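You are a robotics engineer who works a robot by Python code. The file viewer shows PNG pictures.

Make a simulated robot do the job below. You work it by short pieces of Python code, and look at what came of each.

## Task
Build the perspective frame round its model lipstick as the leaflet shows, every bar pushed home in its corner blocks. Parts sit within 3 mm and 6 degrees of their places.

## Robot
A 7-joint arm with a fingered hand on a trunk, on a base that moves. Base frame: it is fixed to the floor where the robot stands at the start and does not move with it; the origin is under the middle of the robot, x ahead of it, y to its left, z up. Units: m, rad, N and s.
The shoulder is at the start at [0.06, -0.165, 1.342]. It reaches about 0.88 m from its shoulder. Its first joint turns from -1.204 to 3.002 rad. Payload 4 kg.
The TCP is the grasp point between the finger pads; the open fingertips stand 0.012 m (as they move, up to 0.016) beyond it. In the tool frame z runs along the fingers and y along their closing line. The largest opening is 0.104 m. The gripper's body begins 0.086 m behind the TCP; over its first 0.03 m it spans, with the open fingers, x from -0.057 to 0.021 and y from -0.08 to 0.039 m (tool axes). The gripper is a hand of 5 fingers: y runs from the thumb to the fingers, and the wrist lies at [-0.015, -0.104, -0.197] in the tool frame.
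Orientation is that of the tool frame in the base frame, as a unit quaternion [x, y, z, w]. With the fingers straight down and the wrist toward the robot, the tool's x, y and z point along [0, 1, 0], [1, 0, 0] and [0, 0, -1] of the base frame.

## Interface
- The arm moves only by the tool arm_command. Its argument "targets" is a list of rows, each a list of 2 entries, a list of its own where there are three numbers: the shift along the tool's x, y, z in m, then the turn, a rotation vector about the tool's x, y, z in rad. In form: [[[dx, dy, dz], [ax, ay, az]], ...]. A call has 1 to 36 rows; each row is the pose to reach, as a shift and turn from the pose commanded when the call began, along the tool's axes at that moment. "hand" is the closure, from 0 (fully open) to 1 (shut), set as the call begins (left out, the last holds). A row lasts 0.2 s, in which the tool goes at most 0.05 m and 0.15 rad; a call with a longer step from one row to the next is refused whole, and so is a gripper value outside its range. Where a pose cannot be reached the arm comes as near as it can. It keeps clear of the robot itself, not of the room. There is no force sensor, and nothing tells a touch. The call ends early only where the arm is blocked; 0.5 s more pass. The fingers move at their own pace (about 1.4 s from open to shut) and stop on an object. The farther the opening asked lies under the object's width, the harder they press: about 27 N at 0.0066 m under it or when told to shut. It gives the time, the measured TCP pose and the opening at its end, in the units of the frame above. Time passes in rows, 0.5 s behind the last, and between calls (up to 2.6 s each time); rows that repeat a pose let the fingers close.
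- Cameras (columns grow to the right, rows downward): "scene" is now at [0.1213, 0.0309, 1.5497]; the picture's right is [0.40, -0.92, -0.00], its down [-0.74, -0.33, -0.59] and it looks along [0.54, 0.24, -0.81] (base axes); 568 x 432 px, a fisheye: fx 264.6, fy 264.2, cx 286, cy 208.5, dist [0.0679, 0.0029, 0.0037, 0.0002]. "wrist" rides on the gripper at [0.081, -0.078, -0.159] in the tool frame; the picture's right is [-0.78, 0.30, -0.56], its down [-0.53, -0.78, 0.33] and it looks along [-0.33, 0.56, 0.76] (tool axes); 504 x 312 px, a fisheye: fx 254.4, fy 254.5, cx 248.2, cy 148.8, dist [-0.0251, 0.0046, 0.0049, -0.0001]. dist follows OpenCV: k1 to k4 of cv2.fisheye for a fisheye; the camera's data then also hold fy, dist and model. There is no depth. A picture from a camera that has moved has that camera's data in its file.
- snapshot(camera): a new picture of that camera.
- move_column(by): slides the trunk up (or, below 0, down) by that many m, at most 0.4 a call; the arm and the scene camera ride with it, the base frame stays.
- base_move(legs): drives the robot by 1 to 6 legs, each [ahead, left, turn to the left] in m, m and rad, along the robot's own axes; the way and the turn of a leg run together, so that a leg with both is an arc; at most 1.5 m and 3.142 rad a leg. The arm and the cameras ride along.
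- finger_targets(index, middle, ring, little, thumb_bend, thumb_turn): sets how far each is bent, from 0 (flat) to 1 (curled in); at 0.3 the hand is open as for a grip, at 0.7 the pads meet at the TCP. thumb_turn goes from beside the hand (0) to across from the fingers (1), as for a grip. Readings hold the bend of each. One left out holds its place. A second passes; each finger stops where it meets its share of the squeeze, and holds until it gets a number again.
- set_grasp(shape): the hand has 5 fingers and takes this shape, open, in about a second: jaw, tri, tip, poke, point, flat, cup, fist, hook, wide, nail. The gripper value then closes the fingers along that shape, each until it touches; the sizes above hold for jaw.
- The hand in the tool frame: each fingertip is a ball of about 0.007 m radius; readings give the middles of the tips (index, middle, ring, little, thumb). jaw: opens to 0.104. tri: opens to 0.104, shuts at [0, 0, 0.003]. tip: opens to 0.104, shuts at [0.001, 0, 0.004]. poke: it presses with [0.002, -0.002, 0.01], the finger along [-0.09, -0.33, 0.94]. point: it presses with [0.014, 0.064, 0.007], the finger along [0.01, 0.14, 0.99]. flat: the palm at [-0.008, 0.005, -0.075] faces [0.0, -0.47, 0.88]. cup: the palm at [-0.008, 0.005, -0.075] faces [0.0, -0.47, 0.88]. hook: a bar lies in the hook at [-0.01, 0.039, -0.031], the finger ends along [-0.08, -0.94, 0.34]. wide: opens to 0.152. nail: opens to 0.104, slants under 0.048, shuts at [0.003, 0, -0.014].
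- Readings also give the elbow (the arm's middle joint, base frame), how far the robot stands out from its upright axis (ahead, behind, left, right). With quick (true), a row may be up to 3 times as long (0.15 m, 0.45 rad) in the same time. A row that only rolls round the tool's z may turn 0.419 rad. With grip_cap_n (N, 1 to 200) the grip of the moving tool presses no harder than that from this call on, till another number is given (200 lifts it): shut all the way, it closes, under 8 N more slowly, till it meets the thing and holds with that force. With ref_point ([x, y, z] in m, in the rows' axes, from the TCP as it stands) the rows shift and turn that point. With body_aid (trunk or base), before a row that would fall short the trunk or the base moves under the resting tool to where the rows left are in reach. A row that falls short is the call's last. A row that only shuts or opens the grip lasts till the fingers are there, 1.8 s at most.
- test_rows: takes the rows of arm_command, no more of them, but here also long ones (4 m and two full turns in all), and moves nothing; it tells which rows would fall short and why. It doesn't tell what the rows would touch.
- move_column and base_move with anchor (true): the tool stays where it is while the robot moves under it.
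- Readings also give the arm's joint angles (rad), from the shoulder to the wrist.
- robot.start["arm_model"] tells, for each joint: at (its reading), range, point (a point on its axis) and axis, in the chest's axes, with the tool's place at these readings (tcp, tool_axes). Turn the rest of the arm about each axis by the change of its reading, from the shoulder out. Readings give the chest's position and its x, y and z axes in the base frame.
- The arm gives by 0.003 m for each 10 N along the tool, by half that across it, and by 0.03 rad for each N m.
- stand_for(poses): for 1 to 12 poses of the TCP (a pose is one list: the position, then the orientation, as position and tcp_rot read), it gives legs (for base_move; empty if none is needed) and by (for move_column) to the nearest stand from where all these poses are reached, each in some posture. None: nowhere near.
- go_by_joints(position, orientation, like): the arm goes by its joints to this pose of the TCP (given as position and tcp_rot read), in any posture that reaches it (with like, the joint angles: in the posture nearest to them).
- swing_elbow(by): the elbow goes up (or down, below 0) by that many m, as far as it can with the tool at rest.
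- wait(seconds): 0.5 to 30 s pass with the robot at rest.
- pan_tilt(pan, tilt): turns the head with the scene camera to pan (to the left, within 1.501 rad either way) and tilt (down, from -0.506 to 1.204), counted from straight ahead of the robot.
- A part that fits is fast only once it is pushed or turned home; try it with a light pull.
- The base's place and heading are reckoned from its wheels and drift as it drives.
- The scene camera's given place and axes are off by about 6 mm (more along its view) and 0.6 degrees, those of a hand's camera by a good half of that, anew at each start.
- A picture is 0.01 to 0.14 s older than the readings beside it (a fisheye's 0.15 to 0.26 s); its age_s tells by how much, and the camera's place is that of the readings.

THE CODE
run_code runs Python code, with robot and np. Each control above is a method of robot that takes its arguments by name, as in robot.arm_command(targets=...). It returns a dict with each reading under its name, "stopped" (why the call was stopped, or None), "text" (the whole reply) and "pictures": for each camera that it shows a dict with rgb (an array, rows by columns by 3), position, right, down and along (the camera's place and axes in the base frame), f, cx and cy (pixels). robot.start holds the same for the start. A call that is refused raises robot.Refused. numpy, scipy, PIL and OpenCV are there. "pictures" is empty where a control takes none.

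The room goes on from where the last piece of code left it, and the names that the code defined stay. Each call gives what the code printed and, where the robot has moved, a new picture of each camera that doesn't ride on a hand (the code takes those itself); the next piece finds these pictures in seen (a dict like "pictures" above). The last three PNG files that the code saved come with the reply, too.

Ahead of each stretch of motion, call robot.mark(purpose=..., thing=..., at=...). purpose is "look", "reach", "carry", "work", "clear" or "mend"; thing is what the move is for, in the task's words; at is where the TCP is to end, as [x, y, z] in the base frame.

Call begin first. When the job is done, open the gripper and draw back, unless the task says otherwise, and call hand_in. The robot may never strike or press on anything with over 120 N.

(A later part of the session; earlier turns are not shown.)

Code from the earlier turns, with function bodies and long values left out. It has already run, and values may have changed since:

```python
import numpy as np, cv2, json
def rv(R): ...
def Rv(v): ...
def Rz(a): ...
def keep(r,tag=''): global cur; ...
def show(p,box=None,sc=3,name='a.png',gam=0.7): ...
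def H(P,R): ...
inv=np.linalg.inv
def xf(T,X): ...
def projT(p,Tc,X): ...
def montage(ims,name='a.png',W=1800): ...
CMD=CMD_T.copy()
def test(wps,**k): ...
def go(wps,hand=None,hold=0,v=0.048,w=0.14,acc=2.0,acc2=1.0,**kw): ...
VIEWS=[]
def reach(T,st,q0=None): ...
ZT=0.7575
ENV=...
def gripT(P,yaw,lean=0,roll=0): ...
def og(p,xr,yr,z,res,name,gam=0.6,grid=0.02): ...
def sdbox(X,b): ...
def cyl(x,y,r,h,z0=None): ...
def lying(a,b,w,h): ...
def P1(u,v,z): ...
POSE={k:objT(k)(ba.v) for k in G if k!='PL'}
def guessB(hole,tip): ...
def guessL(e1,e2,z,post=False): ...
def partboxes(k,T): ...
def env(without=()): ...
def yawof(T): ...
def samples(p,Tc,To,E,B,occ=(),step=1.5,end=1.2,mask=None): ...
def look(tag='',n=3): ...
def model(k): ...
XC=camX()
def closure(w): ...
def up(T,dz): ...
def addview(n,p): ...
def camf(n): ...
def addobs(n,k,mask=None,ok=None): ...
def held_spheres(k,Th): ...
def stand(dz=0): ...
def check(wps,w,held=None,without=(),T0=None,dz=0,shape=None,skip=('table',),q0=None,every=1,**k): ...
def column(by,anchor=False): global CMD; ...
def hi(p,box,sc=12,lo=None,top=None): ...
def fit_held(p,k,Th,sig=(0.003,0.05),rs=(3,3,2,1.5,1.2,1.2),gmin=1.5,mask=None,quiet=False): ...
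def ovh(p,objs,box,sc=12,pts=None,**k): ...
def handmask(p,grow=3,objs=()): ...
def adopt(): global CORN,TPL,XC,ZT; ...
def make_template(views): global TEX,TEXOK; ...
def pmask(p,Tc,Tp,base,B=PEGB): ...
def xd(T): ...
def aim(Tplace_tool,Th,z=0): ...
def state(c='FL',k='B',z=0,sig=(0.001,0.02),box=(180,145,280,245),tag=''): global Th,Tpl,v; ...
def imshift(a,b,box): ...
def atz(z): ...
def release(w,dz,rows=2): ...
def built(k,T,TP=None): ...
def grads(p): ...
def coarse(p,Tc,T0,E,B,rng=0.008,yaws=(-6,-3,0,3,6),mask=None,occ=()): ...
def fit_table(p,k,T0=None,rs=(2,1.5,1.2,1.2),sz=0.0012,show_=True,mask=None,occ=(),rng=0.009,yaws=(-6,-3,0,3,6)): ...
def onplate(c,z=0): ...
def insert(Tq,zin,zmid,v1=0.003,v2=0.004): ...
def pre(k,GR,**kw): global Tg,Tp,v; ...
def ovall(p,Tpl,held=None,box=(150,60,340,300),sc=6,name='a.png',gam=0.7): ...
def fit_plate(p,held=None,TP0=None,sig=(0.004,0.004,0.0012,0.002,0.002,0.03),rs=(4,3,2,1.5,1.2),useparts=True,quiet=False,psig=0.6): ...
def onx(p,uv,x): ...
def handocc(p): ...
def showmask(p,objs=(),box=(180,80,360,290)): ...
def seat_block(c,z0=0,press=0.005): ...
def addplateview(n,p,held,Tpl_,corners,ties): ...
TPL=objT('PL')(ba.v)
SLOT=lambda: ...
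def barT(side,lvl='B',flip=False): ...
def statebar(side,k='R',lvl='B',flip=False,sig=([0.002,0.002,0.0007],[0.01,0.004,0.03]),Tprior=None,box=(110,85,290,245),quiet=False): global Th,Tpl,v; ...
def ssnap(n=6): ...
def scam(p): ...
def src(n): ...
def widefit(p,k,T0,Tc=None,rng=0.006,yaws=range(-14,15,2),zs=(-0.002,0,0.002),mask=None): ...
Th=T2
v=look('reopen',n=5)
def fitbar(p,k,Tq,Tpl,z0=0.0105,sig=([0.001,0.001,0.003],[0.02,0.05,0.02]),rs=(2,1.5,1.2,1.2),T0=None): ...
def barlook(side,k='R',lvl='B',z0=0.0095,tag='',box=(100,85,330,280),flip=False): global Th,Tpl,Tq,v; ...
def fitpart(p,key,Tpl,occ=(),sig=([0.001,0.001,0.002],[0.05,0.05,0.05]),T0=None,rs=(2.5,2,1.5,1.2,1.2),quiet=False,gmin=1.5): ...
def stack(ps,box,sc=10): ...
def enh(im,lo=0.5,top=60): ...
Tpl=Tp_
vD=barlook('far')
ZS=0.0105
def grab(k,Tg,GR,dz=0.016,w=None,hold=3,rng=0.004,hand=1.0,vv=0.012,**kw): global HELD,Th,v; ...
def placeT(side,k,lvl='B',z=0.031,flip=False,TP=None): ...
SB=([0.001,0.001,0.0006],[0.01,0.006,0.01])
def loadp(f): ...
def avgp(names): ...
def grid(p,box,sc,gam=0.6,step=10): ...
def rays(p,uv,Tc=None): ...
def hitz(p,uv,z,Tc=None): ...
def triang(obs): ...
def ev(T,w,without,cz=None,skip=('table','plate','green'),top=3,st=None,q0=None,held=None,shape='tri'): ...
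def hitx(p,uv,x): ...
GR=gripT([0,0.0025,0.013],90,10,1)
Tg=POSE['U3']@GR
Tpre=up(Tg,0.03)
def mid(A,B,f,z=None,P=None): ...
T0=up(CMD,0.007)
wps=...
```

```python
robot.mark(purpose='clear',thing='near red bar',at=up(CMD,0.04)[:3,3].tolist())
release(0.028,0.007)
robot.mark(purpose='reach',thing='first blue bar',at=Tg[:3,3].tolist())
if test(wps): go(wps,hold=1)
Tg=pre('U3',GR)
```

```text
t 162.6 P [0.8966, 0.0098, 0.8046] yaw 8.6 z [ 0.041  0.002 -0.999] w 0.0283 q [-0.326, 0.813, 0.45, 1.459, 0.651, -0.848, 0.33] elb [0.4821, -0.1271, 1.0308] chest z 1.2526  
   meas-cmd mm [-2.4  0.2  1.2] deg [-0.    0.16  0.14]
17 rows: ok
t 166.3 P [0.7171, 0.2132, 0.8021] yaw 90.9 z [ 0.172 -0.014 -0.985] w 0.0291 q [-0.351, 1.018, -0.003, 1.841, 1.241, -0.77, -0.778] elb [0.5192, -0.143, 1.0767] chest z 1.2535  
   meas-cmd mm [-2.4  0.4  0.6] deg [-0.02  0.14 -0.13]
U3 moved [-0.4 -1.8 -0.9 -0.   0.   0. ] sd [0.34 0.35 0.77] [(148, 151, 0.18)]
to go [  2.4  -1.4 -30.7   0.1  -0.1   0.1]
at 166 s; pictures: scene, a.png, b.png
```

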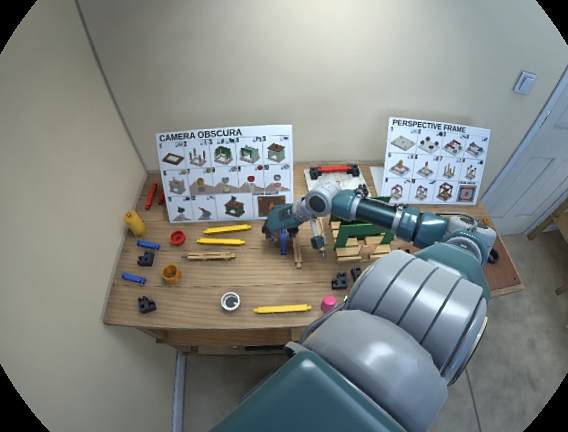

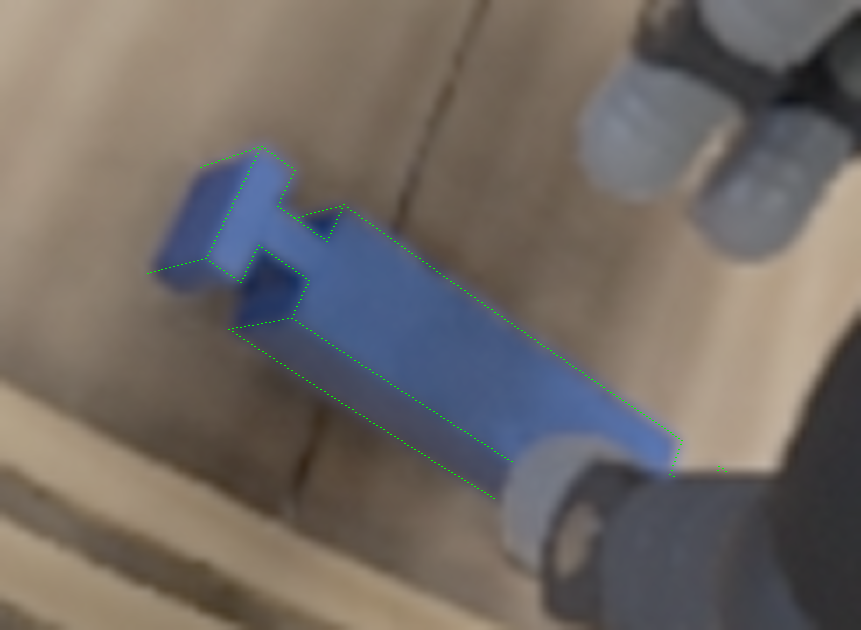

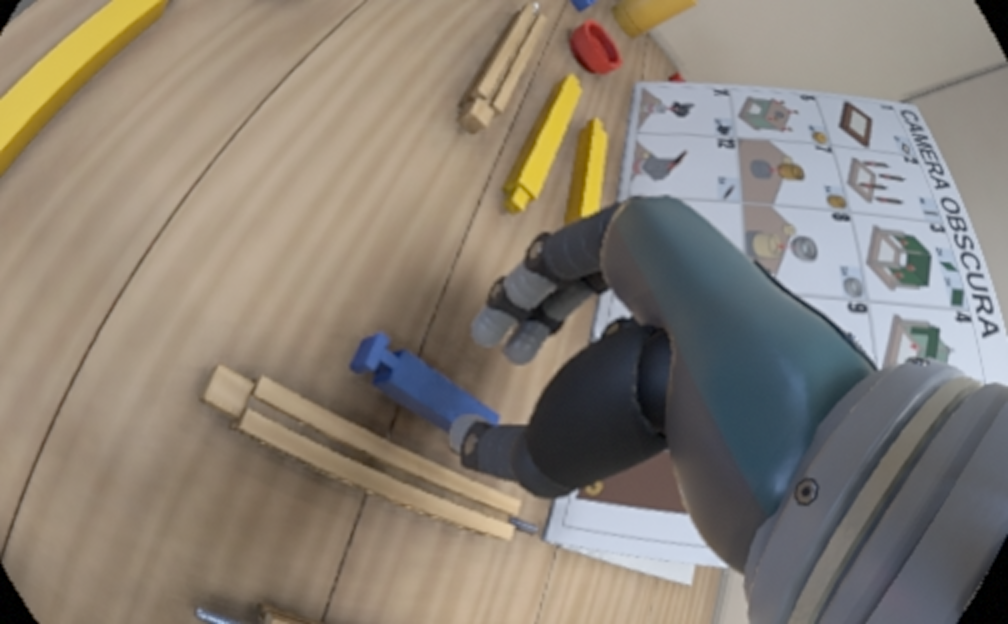

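```python
vpre=v
grab('U3',Tg,GR,dz=0.016,w=0.024,hand=closure(0.011),hold=2,rng=0.006,vv=0.01); show(v,name='b.png',sc=2)
```

```text
7 rows: ok
t 168.0 P [0.7207, 0.2129, 0.7726] yaw 91.0 z [ 0.175 -0.008 -0.984] w 0.025 q [-0.307, 0.969, -0.061, 1.758, 1.251, -0.737, -0.857] elb [0.5134, -0.1312, 1.0622] chest z 1.2537  
   meas-cmd mm [-1.3  1.5  1.8] deg [ 0.26  0.02 -0.2 ]
t 169.3 P [0.7205, 0.2125, 0.7745] yaw 91.0 z [ 0.175 -0.008 -0.984] w 0.0141 q [-0.307, 0.969, -0.061, 1.756, 1.251, -0.737, -0.859] elb [0.5134, -0.1312, 1.0622] chest z 1.2536  
   meas-cmd mm [-1.5  1.1  3.7] deg [ 0.26  0.02 -0.2 ]
[[0.0074, 0.0141, 0.0027], [-0.0095, 0.0136, 0.0031], [-0.0253, -0.0078, -0.0613], [-0.0359, -0.0087, -0.0667], [0.0005, -0.0121, 0.002]]
U3 moved [-1.2  4.  -0.2 -0.  -0.  -5.6] sd [0.33 0.45 0.68] [(124, 133, 0.22)]
grip vs plan [ 0.92  4.04 -0.03  1.    0.06  5.55]
at 169 s; pictures: scene, a.png, b.png
```

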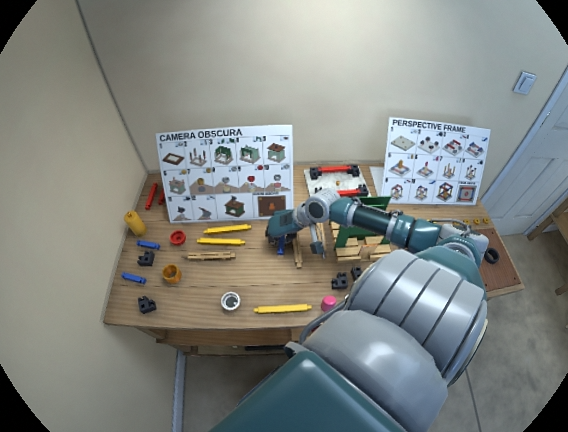

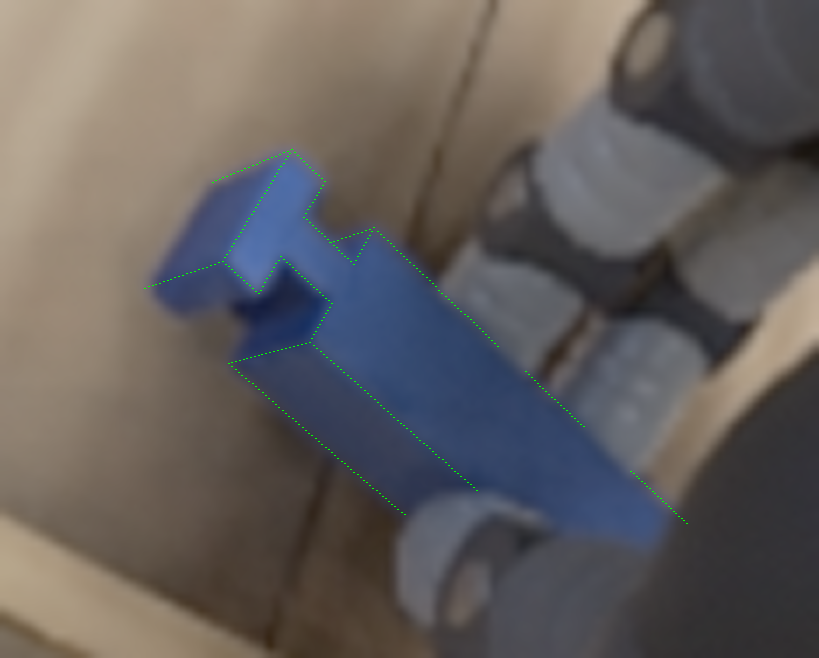

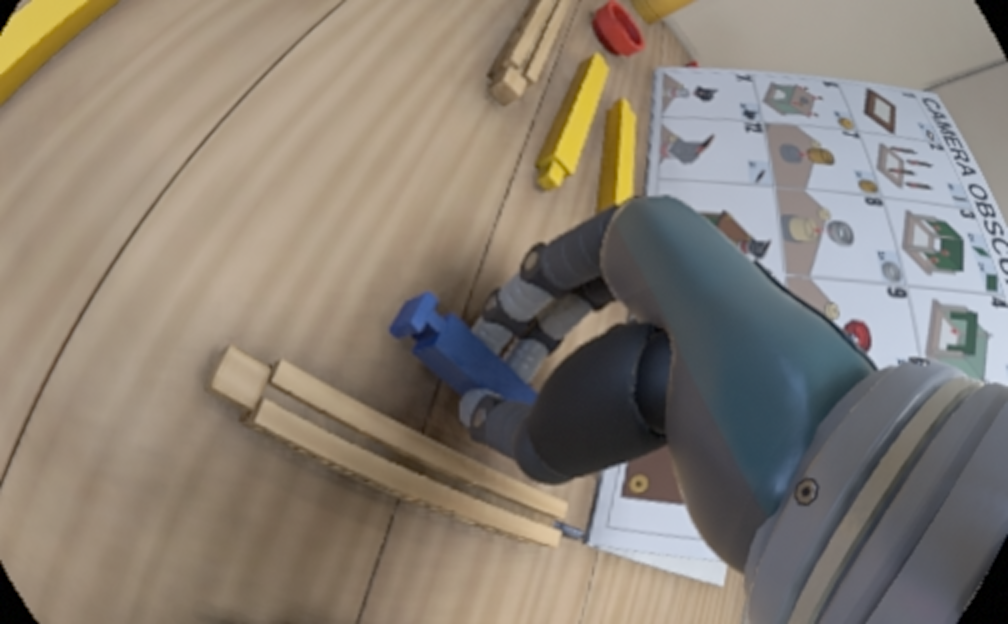

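```python
Th0=Th.copy()
Th=Th0@H([0,0,0],Rz(2.5)); print(xd(Th@GR))
Thov=placeT('left','U',z=0.036,flip=True); print(xd(Thov),yawof(Thov))
wps=[(up(CMD,0.035),0.03),mid(CMD,Thov,0.3,P=[0.76,0.18,0.90]),mid(CMD,Thov,0.7,P=[0.85,0.125,0.915]),up(Thov,0.045),(Thov,0.02)]
check(wps,0.015,held=('U',Th),skip=('table','green'))
test(wps)
```

```text
[ 1.03  4.05 -0.05  0.57  0.02  3.09]
[ 9.4995e+02  9.5490e+01  8.2534e+02 -1.5280e+01  1.6929e+02 -5.0000e-02] 100.23181038211939
0:1 wp2/tip | 1:9 wp2/tip | 2:31 wp2/tip | 3:64 wp2/held | 4:65 CO/held | 5:51 CO/held | 6:38 CO/curled | 7:30 CO/finger | 8:20 CO/finger | 9:35 CO/finger | 10:38 BFLa/held | 11:21 BFLa/held | 12:12 BFLa/held | 13:10 BFLa/held | joint margin 0.46 [ 0.63  0.95 -0.22  0.5   1.57 -1.34 -1.91]
14 rows: ok
at 169 s; pictures: scene
```

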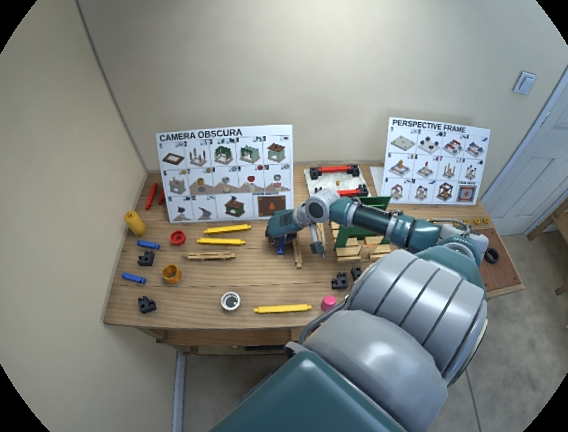

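```python
wps=[(up(CMD,0.035),0.03),mid(CMD,Thov,0.3,P=[0.76,0.17,0.895]),mid(CMD,Thov,0.7,P=[0.85,0.112,0.91]),up(Thov,0.045),(Thov,0.02)]
check(wps,0.015,held=('U',Th),skip=('table','green'))
robot.mark(purpose='carry',thing='first blue bar to the left corner blocks',at=up(Thov,-0.025)[:3,3].tolist())
go(wps,hold=1)
v=look('left hover',n=5); Th=widefit(v,'U',Th,rng=0.003,yaws=(-4,-2,0,2,4),zs=(0,))
e=statebar('left','U',flip=True,sig=([0.002,0.002,0.001],[0.06,0.04,0.04]),box=(100,60,330,280)); print(cur['fingertips'],xd(Th@GR))
```

```text
0:1 wp2/tip | 1:8 wp2/tip | 2:29 wp2/tip | 3:61 wp2/held | 4:64 CO/held | 5:50 pan0/tip | 6:44 CO/curled | 7:34 CO/finger | 8:26 CO/finger | 9:37 CO/finger | 10:38 BFLa/held | 11:21 BFLa/held | 12:12 BFLa/held | 13:10 BFLa/held | joint margin 0.46 [ 0.63  0.95 -0.22  0.5   1.57 -1.34 -1.91]
t 173.6 P [0.9479, 0.0945, 0.8256] yaw 100.1 z [ 0.173  0.01  -0.985] w 0.0131 q [0.588, 0.977, -0.255, 0.569, 1.625, -1.321, -1.868] elb [0.6301, -0.0185, 1.1029] chest z 1.2541  
   meas-cmd mm [-2.1 -1.   0.3] deg [-0.31  0.01 -0.09]
[[ 4.3360e+00  0.0000e+00  0.0000e+00  0.0000e+00 -2.0000e-03]
 [ 4.2816e+00 -2.0000e+00  0.0000e+00  5.0000e-04 -2.5000e-03]
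 [ 4.1508e+00  2.0000e+00  0.0000e+00  0.0000e+00 -1.0000e-03]
 [ 3.9711e+00 -4.0000e+00  0.0000e+00  5.0000e-04 -3.0000e-03]]
U in hand moved mm [ 0.6  0.4 -0.8] deg [ 0.05  0.37 -0.4 ] sd [0.36 0.37 0.66] [0.58 0.62 0.44] [(131, 137, 0.15)]
plate moved mm [-0.9  0.1 -0.4] deg [-0.06  0.08  0.01] sd [0.05 0.04 0.12] tex 307 0.11 [(193, 193, 0.1), (27, 33, 0.41), None, (261, 266, 0.15), (50, 53, 0.19), (129, 129, 0.62), (335, 336, 0.34)]
>> bar in its place frame [-0.85 -2.94 35.4  -0.22  0.38 -0.48] ends [[-0.8, -2.6, 35.7], [-0.9, -3.3, 35.1]]
[[0.0088, 0.0141, 0.004], [-0.0097, 0.0122, 0.0038], [-0.0252, -0.0057, -0.064], [-0.0369, -0.0059, -0.07], [-0.0005, -0.0137, 0.0033]] [0.59 2.38 0.89 0.57 0.39 3.48]
at 174 s; pictures: scene, a.png
```

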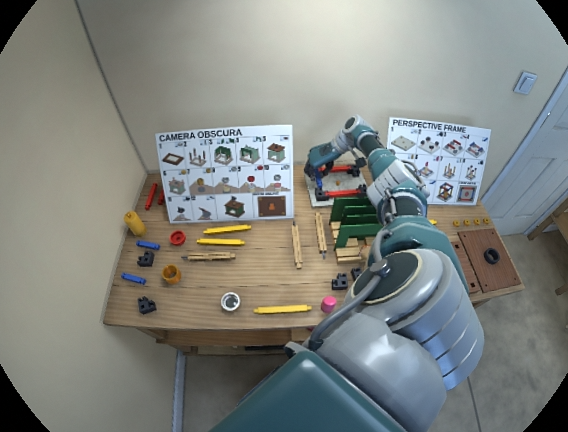

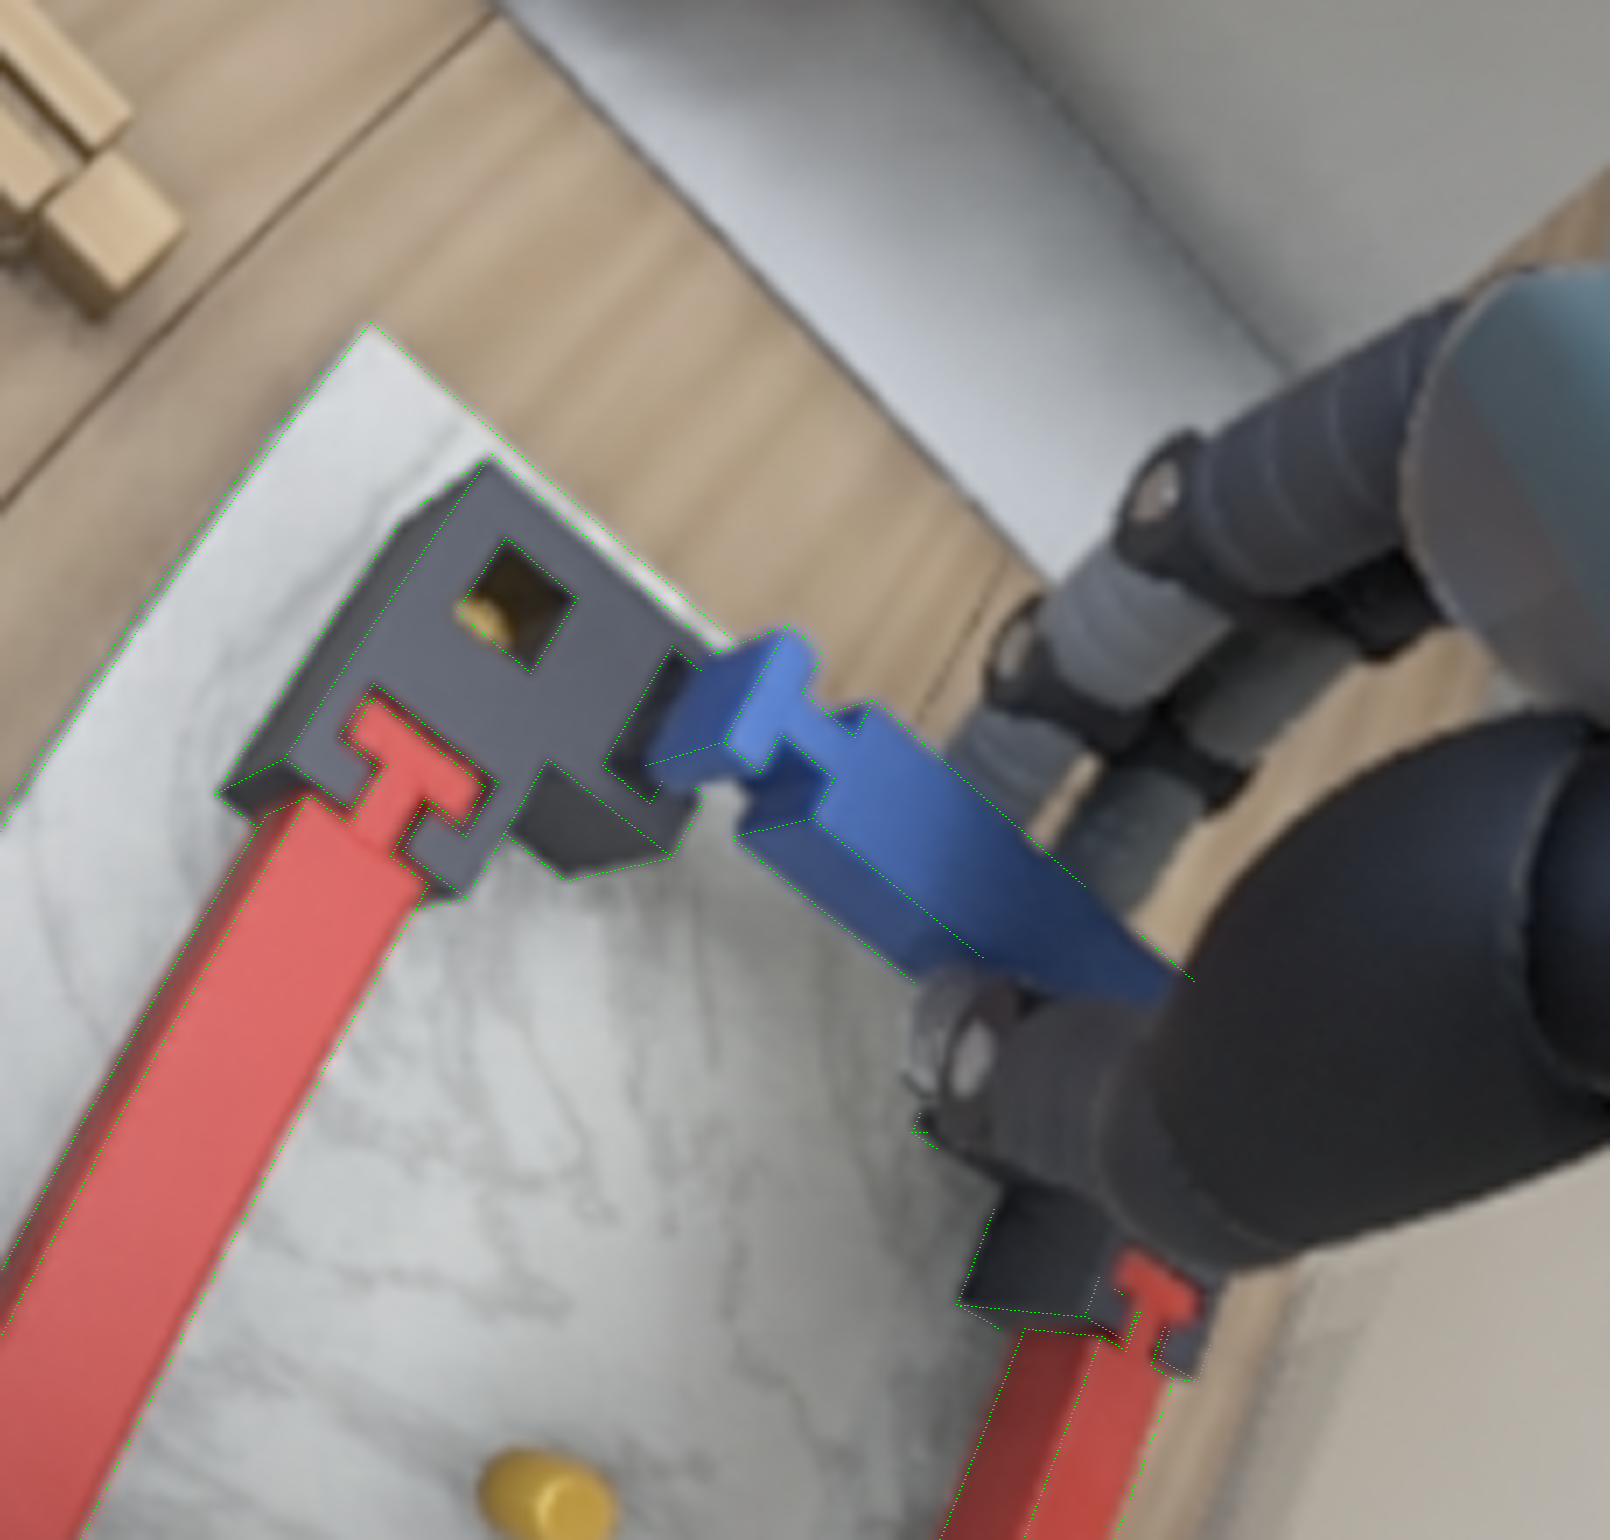

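```python
FLAT=([0.0006,0.0006,0.0001],[0.002,0.002,0.02])
def upd(keys,held=None,sig=FLAT):
    for k in keys:
        T=fitpart(v,k,Tpl,[] if held is None else [(Th,model(held)[1])],sig=sig); built(k,inv(Tpl)@T)
upd(['BNL','BFL'],'U')
BX=(100,60,330,280)
go([aim(Tpl@barT('left','B',True),Th,0.0272)],v=0.004,w=0.02,acc=0.5,acc2=0.5,hold=1)
e=statebar('left','U',flip=True,sig=SB,box=BX); print(cur['fingertips'])
```

```text
BNL vs BUILT [ 0.04 -0.02 -0.04 -0.04 -0.02  0.32] sd [0.08 0.06 0.1 ] [0.1  0.1  0.13] [(268, 272, 0.12)]
BFL vs BUILT [ 0.14 -0.1  -0.    0.    0.   -0.88] sd [0.24 0.15 0.1 ] [0.11 0.11 0.48] [(42, 48, 0.14)]
t 174.8 P [0.9488, 0.099, 0.8181] yaw 100.8 z [ 0.174  0.022 -0.985] w 0.0129 q [0.623, 0.953, -0.26, 0.508, 1.616, -1.321, -1.916] elb [0.633, -0.0102, 1.1011] chest z 1.2541  
   meas-cmd mm [-1.4  0.3  1. ] deg [ 0.07  0.35 -0.19]
U in hand moved mm [-0.2 -0.1 -0.3] deg [-0.14 -0.38  1.26] sd [0.25 0.28 0.47] [0.41 0.29 0.26] [(131, 137, 0.16)]
plate moved mm [1.  0.1 0. ] deg [-0.05  0.01  0.09] sd [0.05 0.04 0.12] tex 281 0.11 [(194, 194, 0.11), (35, 42, 0.14), None, (265, 269, 0.13), (27, 31, 0.16), (124, 124, 0.56), (333, 334, 0.4)]
>> bar in its place frame [-0.79  0.63 27.71  0.24 -0.16  1.06] ends [[-0.8, -0.1, 27.6], [-0.8, 1.3, 27.8]]
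[[0.0087, 0.0126, 0.0035], [-0.0081, 0.0131, 0.0042], [-0.0256, -0.0056, -0.0646], [-0.0369, -0.0059, -0.07], [-0.0005, -0.0137, 0.0033]]
at 175 s; pictures: scene, a.png
```

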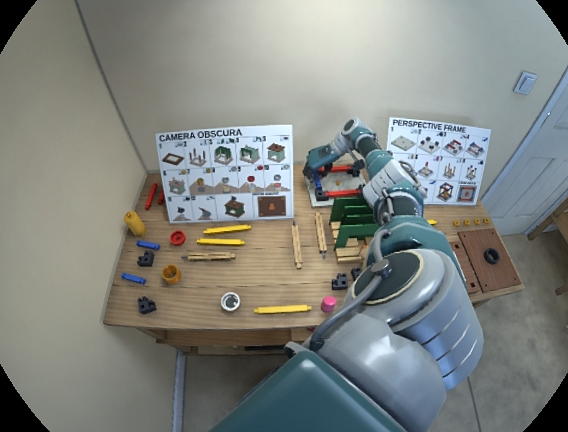

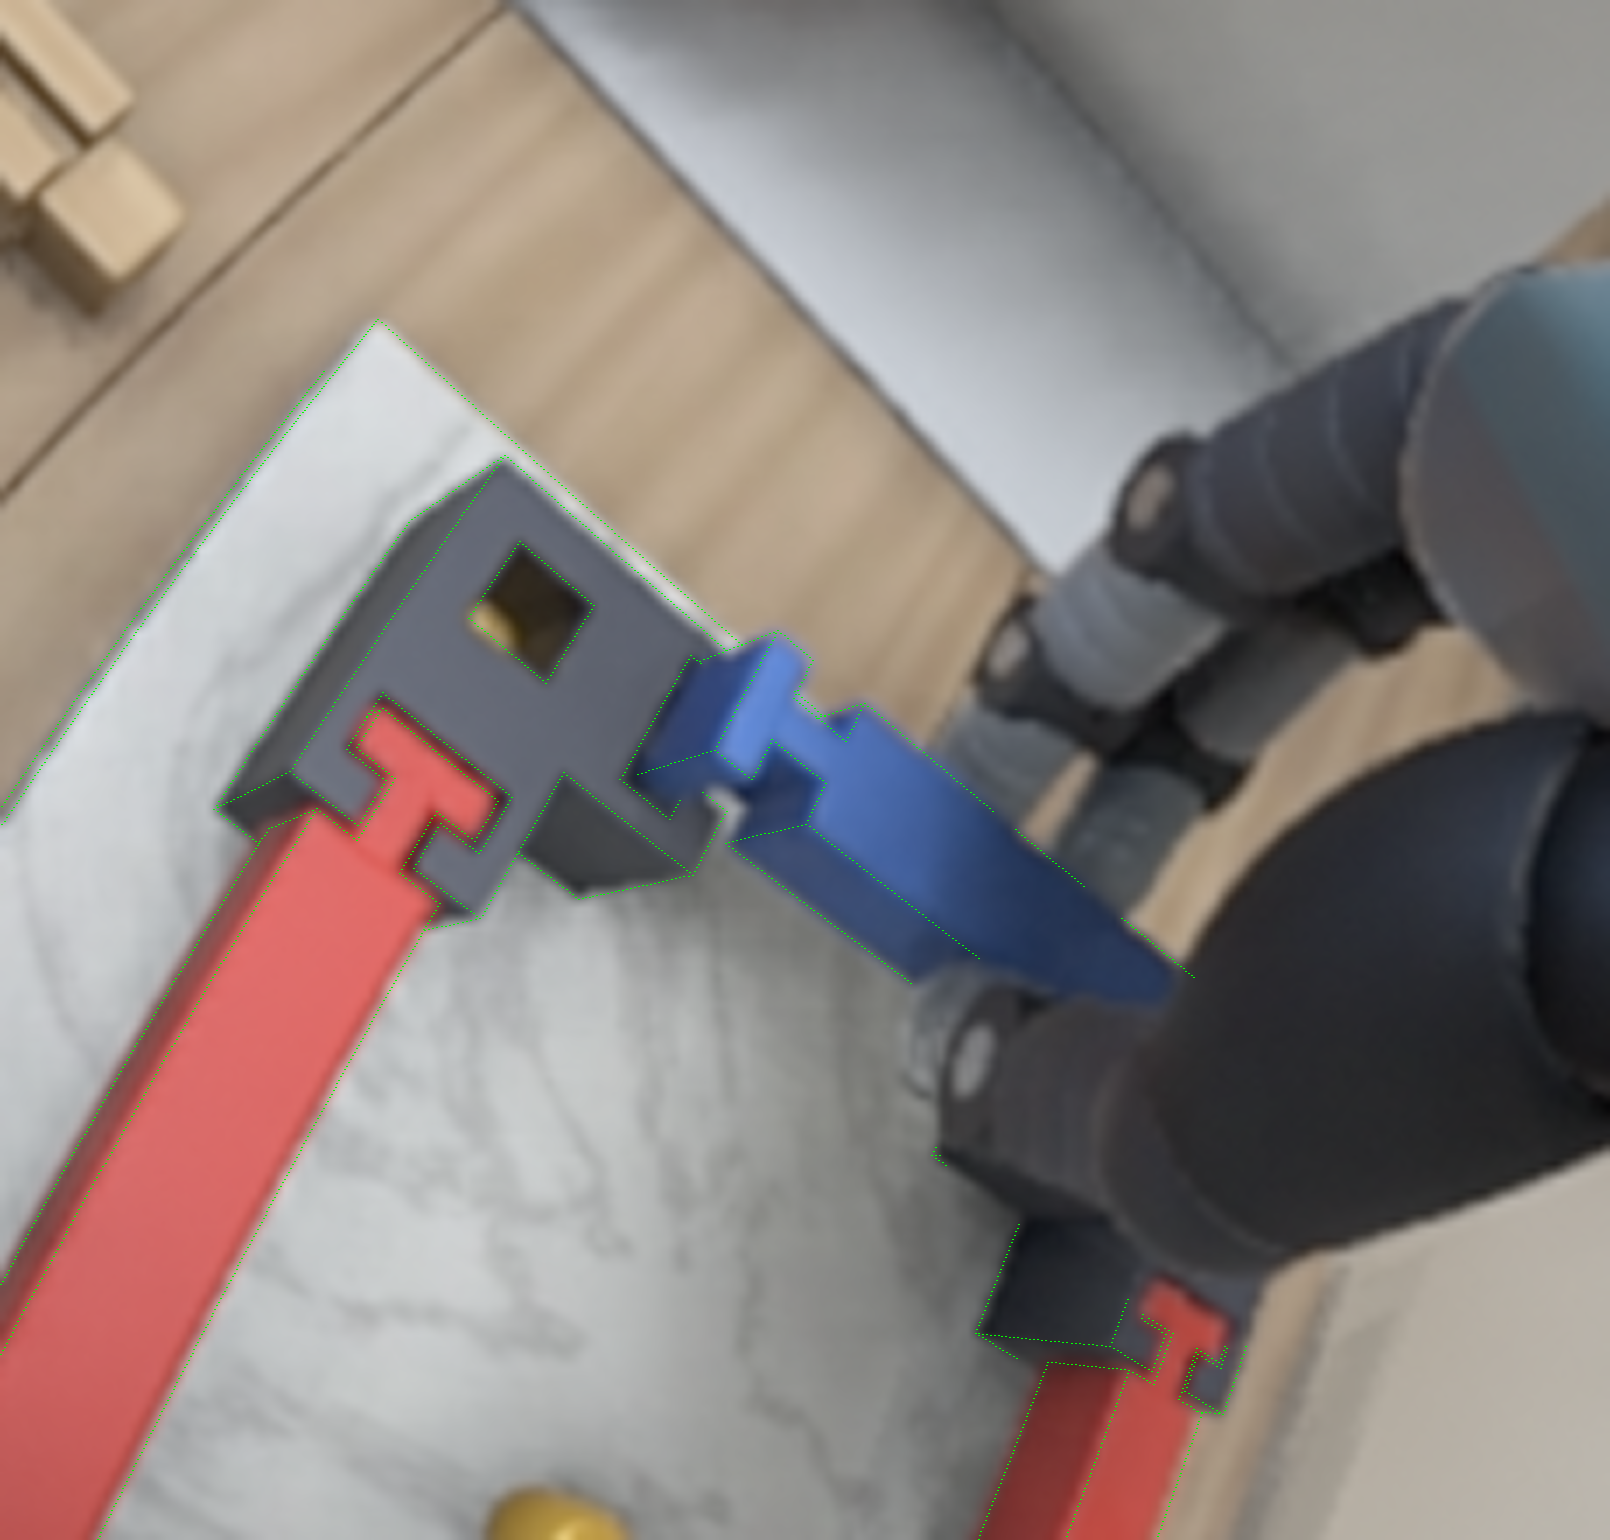

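```python
SB=([0.001,0.001,0.0006],[0.012,0.008,0.03])
Th=fit_held(v,'U',Th,sig=SB,rs=(1.5,1.2,1.2)); Tq=Tpl@barT('left','B',True); print(xd(inv(Tq)@Th))
robot.mark(purpose='work',thing='push the left blue bar home',at=aim(Tq,Th,ZS)[:3,3].tolist())
insert(Tq@H([0,0,0],Rz(-0.2)),0.0265,0.0225,v1=0.002,v2=0.002)
e=statebar('left','U',flip=True,sig=SB,box=BX); print(cur['fingertips'])
```

```text
U in hand moved mm [ 0.2  0.2 -0.2] deg [-0.35 -0.15  0.22] sd [0.27 0.27 0.47] [0.45 0.37 0.31] [(130, 135, 0.13)]
[-0.63  0.8  27.5  -0.11 -0.31  1.28]
t 176.0 P [0.9502, 0.0968, 0.8128] yaw 99.4 z [ 0.172  0.018 -0.985] w 0.013 q [0.623, 0.944, -0.258, 0.49, 1.614, -1.307, -1.913] elb [0.6341, -0.0079, 1.0995] chest z 1.2541  
   meas-cmd mm [-0.8 -1.2  0.7] deg [ 0.    0.15 -0.1 ]
U in hand moved mm [-0.2  0.1 -0.2] deg [-0.14 -0.1   0.15] sd [0.29 0.28 0.47] [0.44 0.39 0.31] [(130, 134, 0.13)]
plate moved mm [ 0.6  0.6 -0.5] deg [-0.04  0.11  0.03] sd [0.05 0.04 0.12] tex 270 0.1 [(197, 197, 0.23), (19, 26, 0.35), None, (252, 255, 0.25), (20, 22, 0.19), (121, 121, 0.32), (335, 338, 0.31)]
>> bar in its place frame [-0.55 -0.94 21.71 -0.19 -0.33  0.14] ends [[-0.6, -1.0, 21.5], [-0.6, -0.8, 21.9]]
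[[0.0087, 0.0126, 0.0035], [-0.0081, 0.0131, 0.0042], [-0.0256, -0.0056, -0.0646], [-0.0369, -0.0059, -0.07], [-0.0005, -0.0137, 0.0033]]
at 176 s; pictures: scene, a.png
```

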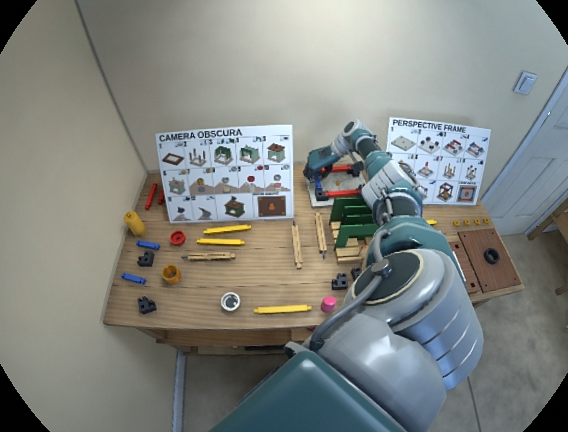

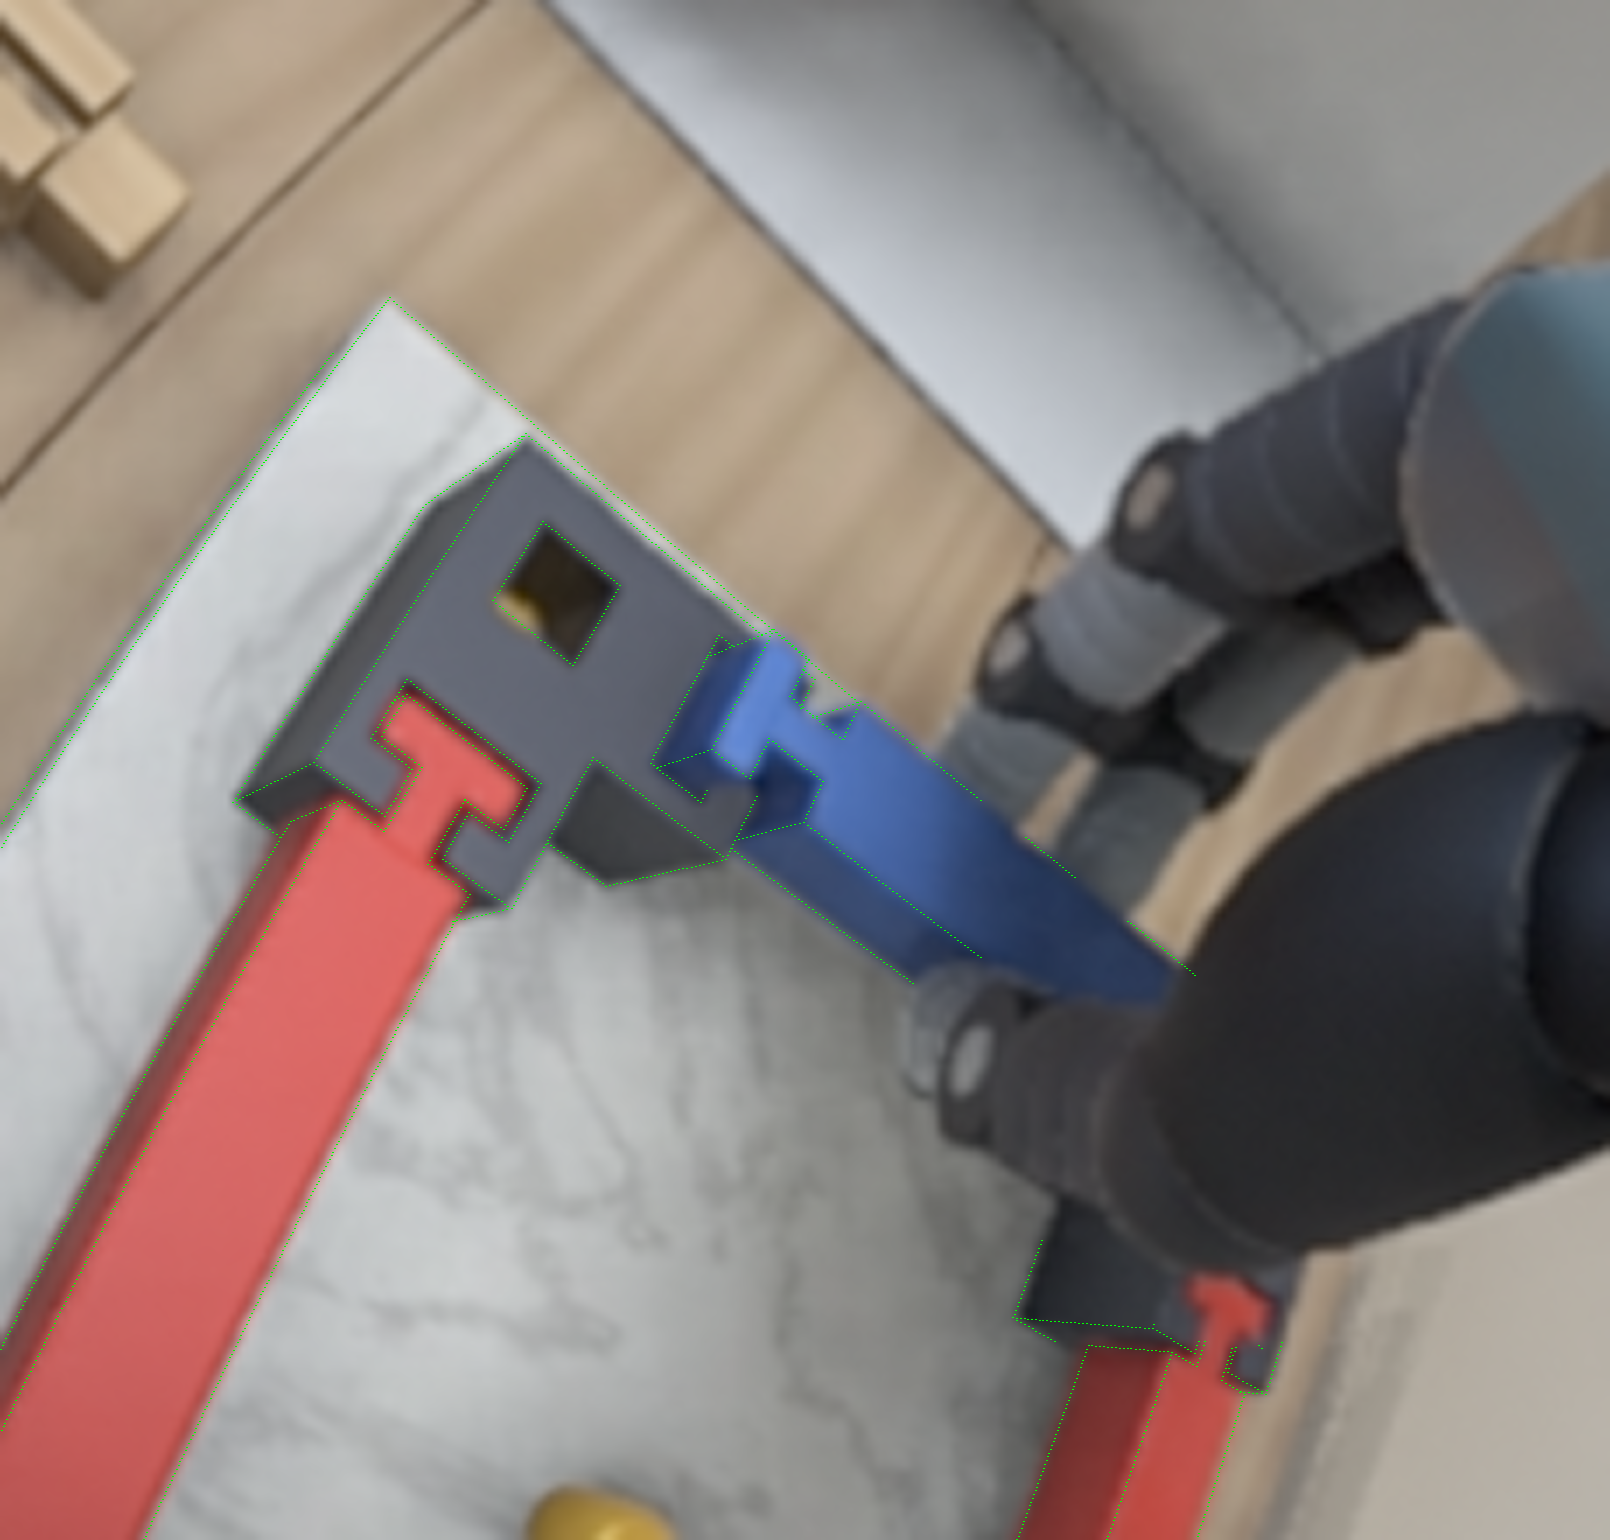

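```python
def homebar(side,k,lvl='B',flip=False,press=0.006,e=None,box=BX):
    global v,Th,Tpl
    Tq=Tpl@barT(side,lvl,flip)
    if e is not None: Tq=Tq@H([0.5*e[0]/1000,0.4*e[1]/1000,0],np.eye(3))
    go([(aim(Tq,Th,0.017),0.005),(aim(Tq,Th,ZS-press),0.005)],w=0.02,acc=1,acc2=0.5,hold=1)
    barlook(side,k,lvl,z0=ZS,flip=flip,box=box); print('tool in place frame',xd(inv(globals()['Tq'])))
homebar('left','U',flip=True,e=e)
```

```text
t 177.7 P [0.9491, 0.0978, 0.7966] yaw 99.4 z [ 0.164  0.02  -0.986] w 0.0118 q [0.757, 0.895, -0.312, 0.281, 1.588, -1.316, -2.028] elb [0.6458, 0.0237, 1.1062] chest z 1.2505  
   meas-cmd mm [-2.2 -0.8  1.7] deg [-0.07  0.26  0.06]
plate moved mm [-0.6  0.3 -0.6] deg [-0.11  0.18 -0.1 ] sd [0.05 0.04 0.1 ] tex 223 0.12 [(217, 218, 0.19), (26, 27, 0.48), None, (268, 274, 0.24), (10, 12, 0.34), (116, 116, 0.25), (352, 353, 0.27)]
>> bar in its place frame [ 0.19  0.18 10.03 -0.41  0.34 -0.21] ends [[0.2, 0.3, 10.3], [0.2, 0.0, 9.8]] sd [0.49 0.44 0.75] [0.52 0.84 0.52] [(123, 129, 0.11)]
tool in place frame [  1.41  -0.58  21.04  -2.96 170.31  -0.31]
at 178 s; pictures: scene, a.png
```

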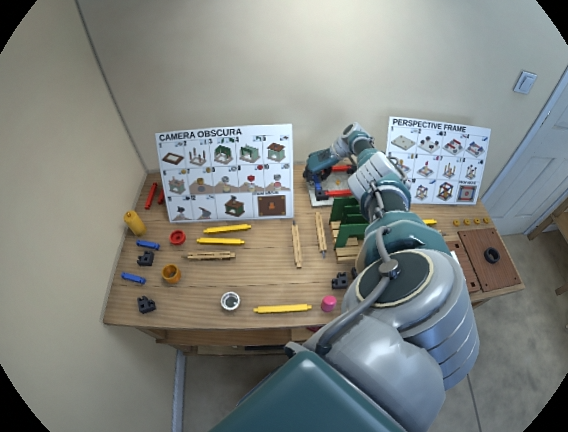

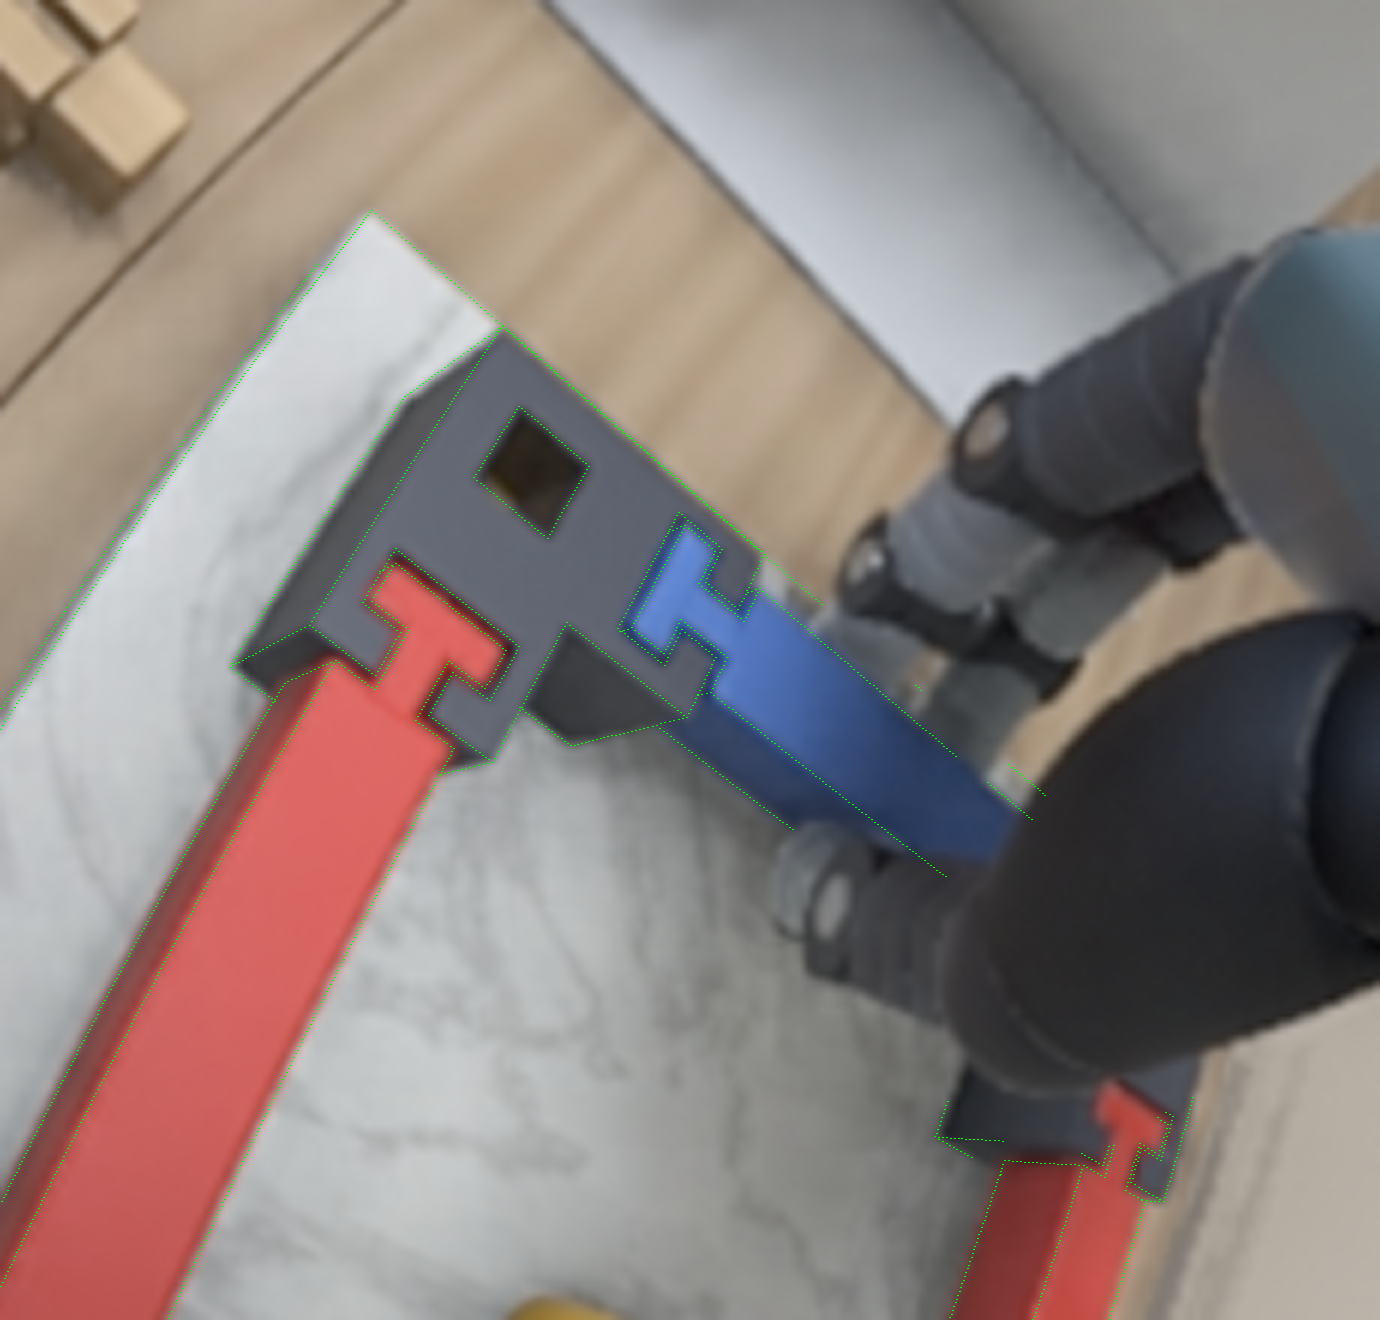

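```python
upd(['BNL'],'U'); built('UBleft',barT('left')@H([0,0,ZS],np.eye(3))); HELD=None
def drawline(im,p,Tc,A,B,box,sc,col=(0,255,0),n=60):
    X=np.array(A)[None]+(np.array(B)-np.array(A))[None]*np.linspace(0,1,n)[:,None]; ok=xf(inv(Tc),X)[:,2]>0.02
    for u in ((projT(p,Tc,X[ok])-box[:2]+.5)*sc).round().astype(int): cv2.circle(im,(int(u[0]),int(u[1])),1,col,-1)
Wl=ENV['left'][0]@H([0,-0.05,ZT-1.2],np.eye(3)); A_,B_=xf(Wl,np.array([[-0.32,0,0],[0.33,0,0]])); print(A_,B_)
s=ssnap(); box=(80,140,200,340); im=show(s,box,6,None).copy(); drawline(im,s,scam(s),A_,B_,box,6); ims=[im]
p=VIEWS[35]; box=(0,0,300,312); im=show(p,box,3.8,None).copy(); drawline(im,p,p['T']@XC,A_,B_,box,3.8); ims.append(im)
montage(ims,'a.png',W=2000)
```

```text
BNL vs BUILT [-0.07  0.26 -0.05 -0.06 -0.01 -0.31] sd [0.07 0.06 0.09] [0.1  0.1  0.11] [(328, 336, 0.11)]
[0.40517296 0.74894781 0.75776721] [1.05298726 0.80220784 0.75776721]
at 178 s; pictures: a.png
```

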